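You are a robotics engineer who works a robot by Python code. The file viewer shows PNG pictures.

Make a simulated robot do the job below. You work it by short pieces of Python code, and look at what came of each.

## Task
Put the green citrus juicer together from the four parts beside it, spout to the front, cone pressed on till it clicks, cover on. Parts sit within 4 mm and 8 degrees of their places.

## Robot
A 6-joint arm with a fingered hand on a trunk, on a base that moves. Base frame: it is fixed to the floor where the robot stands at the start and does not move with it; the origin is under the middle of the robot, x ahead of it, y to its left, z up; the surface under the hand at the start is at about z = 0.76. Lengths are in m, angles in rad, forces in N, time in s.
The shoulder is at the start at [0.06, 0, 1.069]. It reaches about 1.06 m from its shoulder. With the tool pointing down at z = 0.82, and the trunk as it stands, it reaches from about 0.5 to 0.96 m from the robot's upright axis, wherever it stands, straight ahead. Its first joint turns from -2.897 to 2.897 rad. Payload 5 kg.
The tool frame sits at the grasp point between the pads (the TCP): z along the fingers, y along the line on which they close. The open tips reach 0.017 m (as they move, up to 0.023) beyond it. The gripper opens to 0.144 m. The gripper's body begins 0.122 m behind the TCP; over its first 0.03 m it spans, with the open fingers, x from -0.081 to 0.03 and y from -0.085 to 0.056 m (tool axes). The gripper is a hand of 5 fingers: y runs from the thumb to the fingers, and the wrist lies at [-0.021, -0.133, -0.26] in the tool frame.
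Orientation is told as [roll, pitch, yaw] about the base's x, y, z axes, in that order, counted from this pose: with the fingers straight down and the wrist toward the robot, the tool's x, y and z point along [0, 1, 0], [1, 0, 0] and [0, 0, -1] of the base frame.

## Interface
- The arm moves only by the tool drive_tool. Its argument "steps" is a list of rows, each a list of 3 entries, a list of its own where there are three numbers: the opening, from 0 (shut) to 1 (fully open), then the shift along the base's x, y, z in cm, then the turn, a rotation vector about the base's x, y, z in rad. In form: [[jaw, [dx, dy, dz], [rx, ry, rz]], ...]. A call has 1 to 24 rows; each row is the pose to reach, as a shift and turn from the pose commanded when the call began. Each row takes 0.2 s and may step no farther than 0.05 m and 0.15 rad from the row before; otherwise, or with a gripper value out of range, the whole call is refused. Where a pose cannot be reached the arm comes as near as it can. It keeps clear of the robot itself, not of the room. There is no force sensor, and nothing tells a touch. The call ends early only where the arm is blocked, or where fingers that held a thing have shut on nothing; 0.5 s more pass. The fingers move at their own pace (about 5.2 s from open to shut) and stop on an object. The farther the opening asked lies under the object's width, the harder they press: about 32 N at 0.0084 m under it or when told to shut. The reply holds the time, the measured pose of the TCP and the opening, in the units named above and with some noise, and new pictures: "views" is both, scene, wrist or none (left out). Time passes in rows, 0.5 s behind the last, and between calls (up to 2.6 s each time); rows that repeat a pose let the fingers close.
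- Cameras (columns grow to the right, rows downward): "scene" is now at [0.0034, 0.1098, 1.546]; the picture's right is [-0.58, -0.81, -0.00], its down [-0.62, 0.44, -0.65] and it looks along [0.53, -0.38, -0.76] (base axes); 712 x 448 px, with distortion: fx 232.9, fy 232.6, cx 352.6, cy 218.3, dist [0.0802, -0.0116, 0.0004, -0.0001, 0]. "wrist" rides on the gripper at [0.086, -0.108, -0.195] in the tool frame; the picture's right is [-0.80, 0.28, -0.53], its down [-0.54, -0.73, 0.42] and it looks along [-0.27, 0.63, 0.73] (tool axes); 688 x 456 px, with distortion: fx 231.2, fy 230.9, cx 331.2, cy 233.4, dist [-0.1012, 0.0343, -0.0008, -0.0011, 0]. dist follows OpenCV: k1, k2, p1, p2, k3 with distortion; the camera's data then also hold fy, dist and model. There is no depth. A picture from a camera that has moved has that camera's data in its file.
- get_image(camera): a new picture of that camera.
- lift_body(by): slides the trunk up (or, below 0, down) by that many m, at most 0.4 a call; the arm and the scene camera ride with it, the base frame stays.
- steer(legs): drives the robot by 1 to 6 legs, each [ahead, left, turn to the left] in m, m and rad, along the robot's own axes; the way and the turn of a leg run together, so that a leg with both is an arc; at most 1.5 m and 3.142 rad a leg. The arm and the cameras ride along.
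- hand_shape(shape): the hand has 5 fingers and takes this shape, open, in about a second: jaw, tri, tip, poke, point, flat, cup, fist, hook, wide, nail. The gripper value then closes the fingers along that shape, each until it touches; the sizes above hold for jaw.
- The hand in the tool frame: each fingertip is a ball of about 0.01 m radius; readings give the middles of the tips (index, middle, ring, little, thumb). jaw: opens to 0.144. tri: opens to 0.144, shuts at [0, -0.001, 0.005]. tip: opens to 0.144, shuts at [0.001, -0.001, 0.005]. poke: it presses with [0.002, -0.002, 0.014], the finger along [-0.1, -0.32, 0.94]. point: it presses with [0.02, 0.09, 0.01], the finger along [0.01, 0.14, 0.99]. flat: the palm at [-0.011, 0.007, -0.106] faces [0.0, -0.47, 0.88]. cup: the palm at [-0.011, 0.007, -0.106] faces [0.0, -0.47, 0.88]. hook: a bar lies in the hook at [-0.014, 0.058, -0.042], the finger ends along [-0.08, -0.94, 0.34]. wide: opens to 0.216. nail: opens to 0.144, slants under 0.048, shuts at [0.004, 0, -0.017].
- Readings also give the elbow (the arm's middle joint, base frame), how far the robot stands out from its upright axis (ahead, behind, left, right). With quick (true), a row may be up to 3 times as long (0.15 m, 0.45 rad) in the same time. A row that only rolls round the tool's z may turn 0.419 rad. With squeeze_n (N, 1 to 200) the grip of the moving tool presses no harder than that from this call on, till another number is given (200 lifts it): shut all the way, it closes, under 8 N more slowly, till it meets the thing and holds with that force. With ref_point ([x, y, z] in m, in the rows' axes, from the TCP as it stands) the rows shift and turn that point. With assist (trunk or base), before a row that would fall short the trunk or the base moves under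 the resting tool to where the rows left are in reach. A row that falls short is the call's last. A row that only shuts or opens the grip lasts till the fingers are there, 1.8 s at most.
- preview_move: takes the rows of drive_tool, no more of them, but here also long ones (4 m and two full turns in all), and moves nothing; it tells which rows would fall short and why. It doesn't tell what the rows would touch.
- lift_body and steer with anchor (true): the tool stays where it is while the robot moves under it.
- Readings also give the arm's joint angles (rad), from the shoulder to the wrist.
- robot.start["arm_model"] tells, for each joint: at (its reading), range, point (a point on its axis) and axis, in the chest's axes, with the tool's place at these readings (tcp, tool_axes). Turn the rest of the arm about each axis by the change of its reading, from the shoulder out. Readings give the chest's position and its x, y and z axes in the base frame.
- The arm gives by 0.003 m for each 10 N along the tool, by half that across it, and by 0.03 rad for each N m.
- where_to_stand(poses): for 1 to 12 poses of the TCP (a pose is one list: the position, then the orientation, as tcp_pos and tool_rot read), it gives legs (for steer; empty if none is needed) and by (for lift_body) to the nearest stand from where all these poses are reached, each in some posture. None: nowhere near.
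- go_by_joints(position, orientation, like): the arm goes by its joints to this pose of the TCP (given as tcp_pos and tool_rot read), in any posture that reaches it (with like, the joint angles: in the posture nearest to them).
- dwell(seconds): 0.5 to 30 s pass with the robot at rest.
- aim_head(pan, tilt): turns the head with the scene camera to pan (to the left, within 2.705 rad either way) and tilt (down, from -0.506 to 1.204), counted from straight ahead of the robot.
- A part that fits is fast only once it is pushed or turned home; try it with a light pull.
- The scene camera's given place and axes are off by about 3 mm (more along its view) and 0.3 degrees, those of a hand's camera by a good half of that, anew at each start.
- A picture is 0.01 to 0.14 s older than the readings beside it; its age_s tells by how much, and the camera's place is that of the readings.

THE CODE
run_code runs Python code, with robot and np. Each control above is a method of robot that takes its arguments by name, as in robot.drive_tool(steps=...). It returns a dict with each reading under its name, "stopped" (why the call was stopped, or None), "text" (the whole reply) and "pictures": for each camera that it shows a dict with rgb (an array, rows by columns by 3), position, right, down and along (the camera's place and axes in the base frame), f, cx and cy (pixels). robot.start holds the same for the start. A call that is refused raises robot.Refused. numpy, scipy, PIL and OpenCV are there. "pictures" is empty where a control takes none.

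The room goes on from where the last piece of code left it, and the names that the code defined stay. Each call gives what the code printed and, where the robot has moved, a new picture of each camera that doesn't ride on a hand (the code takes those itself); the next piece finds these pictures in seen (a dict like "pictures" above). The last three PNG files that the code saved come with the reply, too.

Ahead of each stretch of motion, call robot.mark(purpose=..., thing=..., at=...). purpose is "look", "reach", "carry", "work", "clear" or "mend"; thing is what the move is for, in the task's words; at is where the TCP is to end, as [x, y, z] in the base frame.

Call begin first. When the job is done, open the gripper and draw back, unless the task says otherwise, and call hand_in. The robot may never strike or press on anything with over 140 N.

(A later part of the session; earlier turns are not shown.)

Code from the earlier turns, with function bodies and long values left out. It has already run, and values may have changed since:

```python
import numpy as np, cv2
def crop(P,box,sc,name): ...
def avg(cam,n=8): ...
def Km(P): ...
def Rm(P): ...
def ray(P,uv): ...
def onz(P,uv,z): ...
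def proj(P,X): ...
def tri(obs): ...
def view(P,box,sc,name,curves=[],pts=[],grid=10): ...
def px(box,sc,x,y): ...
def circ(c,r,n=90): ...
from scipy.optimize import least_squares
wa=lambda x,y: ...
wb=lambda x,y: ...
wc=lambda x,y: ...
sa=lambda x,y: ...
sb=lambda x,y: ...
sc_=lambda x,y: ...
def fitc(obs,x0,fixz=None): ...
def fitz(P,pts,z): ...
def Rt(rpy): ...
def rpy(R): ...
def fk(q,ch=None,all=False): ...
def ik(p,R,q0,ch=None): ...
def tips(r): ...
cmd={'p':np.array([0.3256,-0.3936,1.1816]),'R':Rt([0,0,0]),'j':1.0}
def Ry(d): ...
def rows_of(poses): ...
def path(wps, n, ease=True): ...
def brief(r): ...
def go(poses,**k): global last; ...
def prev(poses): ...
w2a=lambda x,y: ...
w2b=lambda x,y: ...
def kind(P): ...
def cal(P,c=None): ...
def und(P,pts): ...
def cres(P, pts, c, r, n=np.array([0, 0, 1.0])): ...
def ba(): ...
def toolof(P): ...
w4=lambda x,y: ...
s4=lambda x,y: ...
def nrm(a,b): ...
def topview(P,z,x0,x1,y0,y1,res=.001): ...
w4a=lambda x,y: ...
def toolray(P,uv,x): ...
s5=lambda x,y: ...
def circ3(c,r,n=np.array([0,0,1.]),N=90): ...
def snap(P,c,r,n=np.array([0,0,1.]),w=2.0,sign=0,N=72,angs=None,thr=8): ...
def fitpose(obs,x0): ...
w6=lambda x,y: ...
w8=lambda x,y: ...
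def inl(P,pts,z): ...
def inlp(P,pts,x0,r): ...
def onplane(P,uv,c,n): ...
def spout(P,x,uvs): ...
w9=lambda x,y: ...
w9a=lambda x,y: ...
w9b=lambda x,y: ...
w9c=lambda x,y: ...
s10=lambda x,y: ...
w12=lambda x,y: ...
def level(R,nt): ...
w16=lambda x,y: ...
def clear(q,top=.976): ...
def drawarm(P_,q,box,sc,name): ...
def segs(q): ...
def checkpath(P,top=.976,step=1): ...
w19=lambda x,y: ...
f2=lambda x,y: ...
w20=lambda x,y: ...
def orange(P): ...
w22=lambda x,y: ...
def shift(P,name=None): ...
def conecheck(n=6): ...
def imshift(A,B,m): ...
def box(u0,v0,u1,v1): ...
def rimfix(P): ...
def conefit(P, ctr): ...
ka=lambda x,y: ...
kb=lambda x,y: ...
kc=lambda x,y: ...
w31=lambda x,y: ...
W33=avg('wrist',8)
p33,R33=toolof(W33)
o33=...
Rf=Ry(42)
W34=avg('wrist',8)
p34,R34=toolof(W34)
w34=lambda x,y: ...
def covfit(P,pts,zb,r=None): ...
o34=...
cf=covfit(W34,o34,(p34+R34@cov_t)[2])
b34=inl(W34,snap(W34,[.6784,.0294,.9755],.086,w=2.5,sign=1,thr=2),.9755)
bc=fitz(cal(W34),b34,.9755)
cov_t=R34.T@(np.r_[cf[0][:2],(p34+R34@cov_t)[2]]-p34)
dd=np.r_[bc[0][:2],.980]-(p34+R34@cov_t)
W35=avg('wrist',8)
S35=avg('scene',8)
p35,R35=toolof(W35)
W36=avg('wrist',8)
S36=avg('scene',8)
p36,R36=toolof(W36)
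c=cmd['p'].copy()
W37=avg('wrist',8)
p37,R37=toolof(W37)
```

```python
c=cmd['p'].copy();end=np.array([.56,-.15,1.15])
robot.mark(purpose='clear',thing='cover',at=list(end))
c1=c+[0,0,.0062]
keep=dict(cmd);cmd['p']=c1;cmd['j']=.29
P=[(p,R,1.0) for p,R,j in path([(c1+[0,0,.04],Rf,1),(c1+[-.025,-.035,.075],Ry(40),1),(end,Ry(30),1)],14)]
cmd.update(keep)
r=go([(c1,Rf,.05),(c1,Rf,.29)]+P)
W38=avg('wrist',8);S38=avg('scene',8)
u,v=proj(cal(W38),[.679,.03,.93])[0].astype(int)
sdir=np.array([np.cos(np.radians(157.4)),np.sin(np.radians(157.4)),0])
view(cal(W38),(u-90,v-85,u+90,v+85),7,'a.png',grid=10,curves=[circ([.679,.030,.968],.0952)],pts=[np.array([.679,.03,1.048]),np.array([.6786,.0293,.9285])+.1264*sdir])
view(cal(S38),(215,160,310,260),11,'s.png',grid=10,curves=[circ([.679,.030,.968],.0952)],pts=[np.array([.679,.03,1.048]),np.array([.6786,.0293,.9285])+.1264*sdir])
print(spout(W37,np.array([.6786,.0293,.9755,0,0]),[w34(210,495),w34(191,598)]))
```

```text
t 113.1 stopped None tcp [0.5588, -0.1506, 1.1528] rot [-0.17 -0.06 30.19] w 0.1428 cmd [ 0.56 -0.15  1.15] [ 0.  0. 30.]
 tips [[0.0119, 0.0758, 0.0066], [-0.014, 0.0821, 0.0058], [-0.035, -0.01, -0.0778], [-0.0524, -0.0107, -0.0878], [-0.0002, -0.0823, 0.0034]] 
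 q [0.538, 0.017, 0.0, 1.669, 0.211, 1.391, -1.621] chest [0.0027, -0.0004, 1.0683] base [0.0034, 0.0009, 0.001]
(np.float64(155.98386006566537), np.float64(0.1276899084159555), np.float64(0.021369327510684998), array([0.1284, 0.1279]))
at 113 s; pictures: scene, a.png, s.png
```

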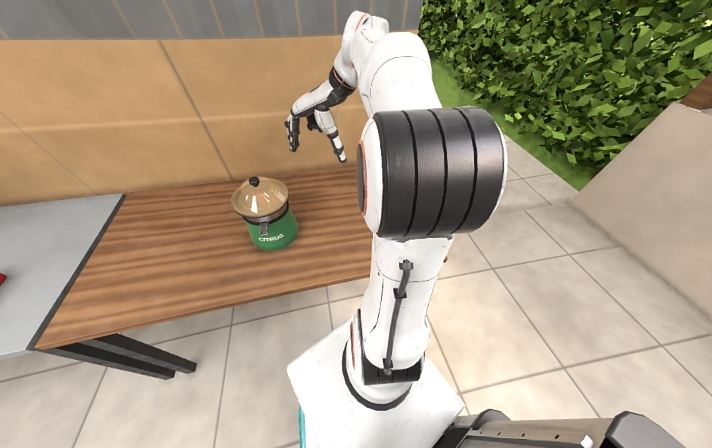

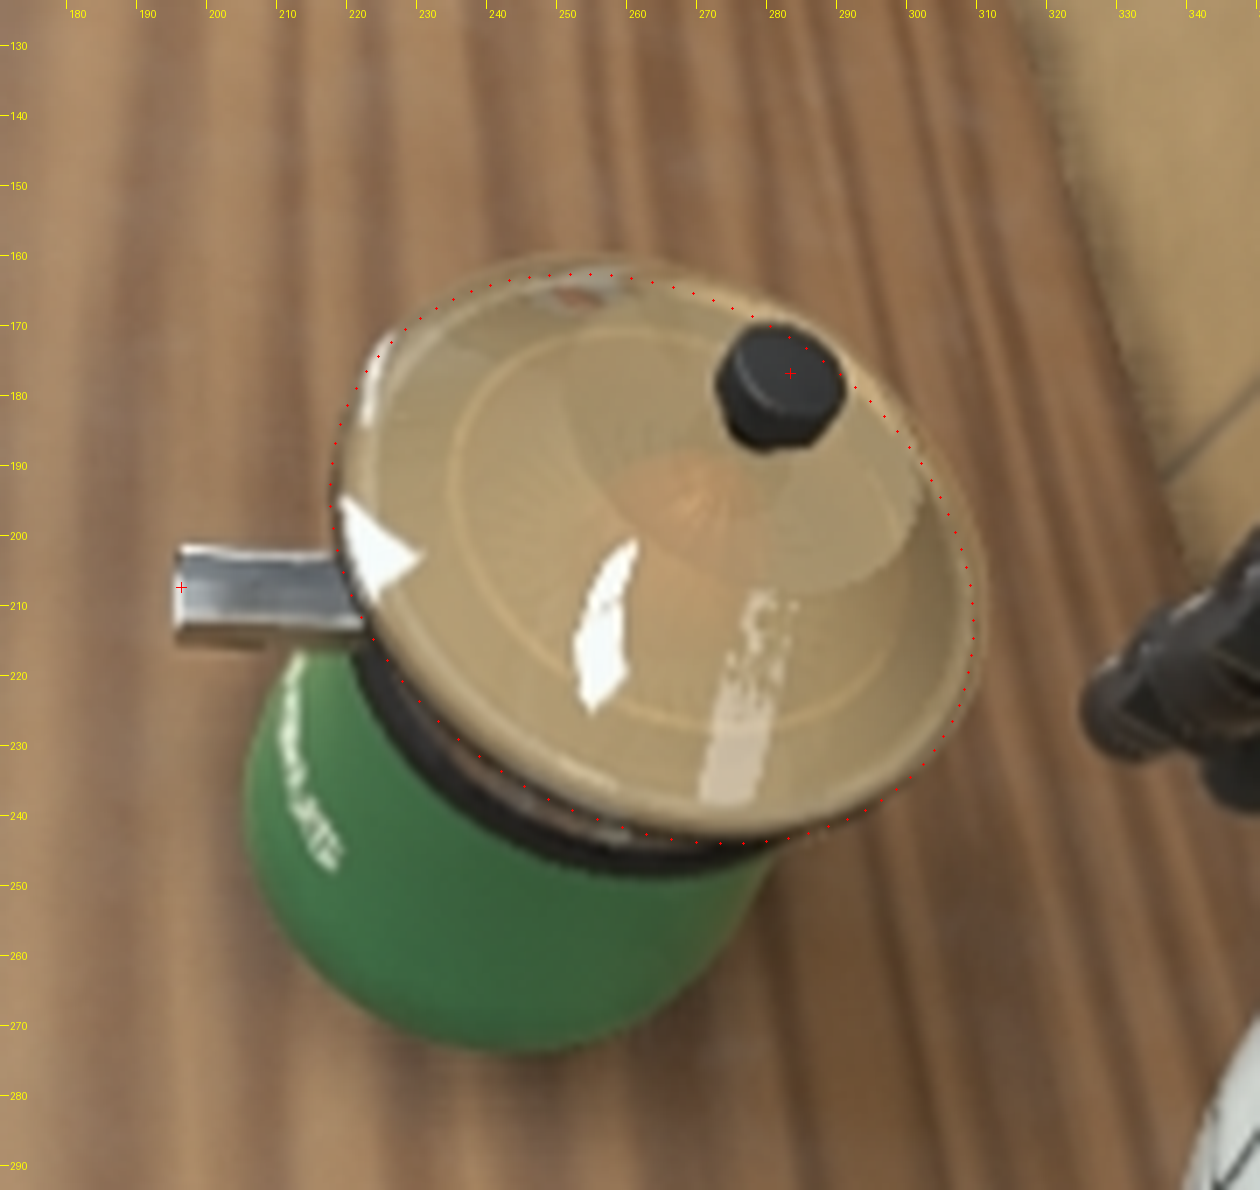

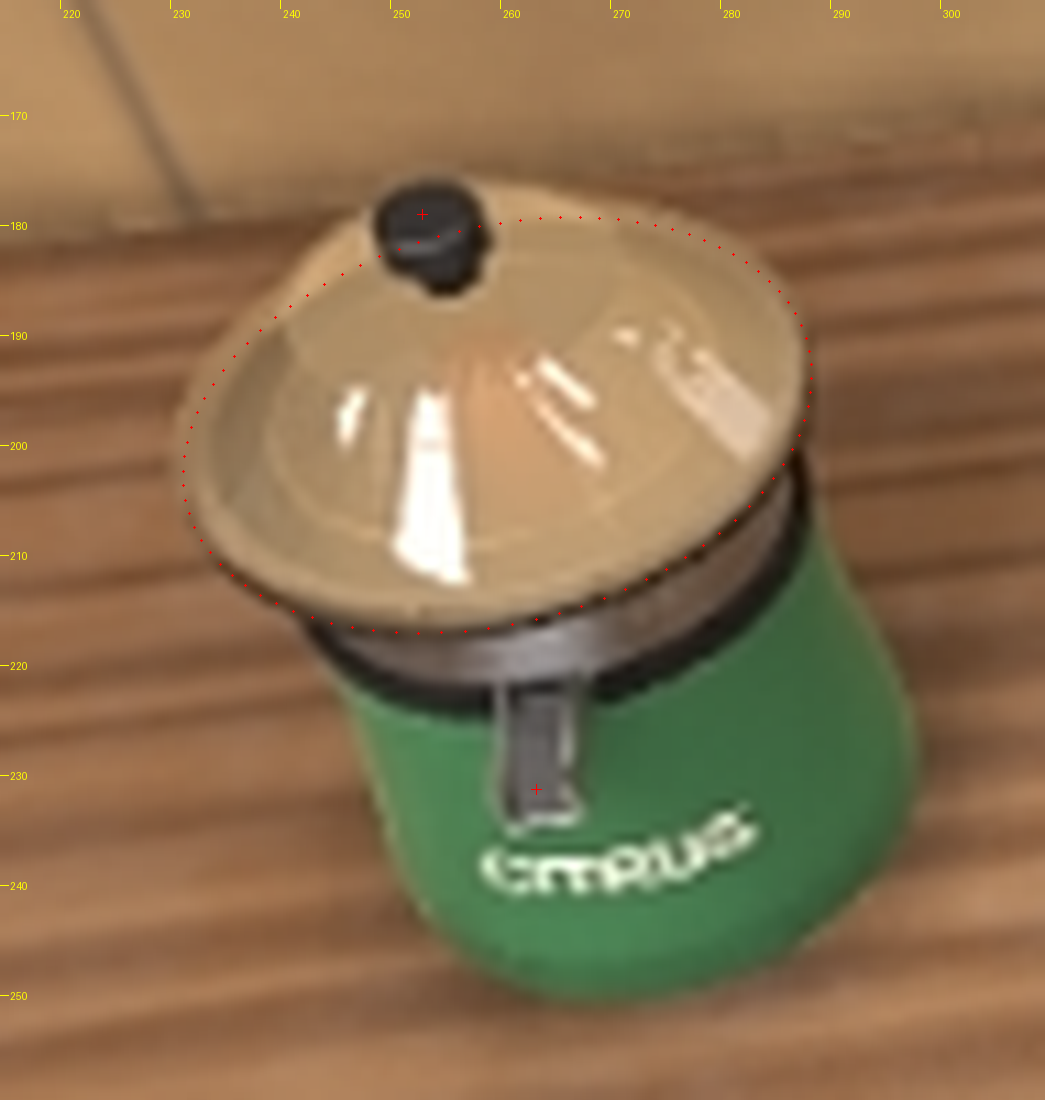

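Request:
hand_in()

```text
Handed in.
```

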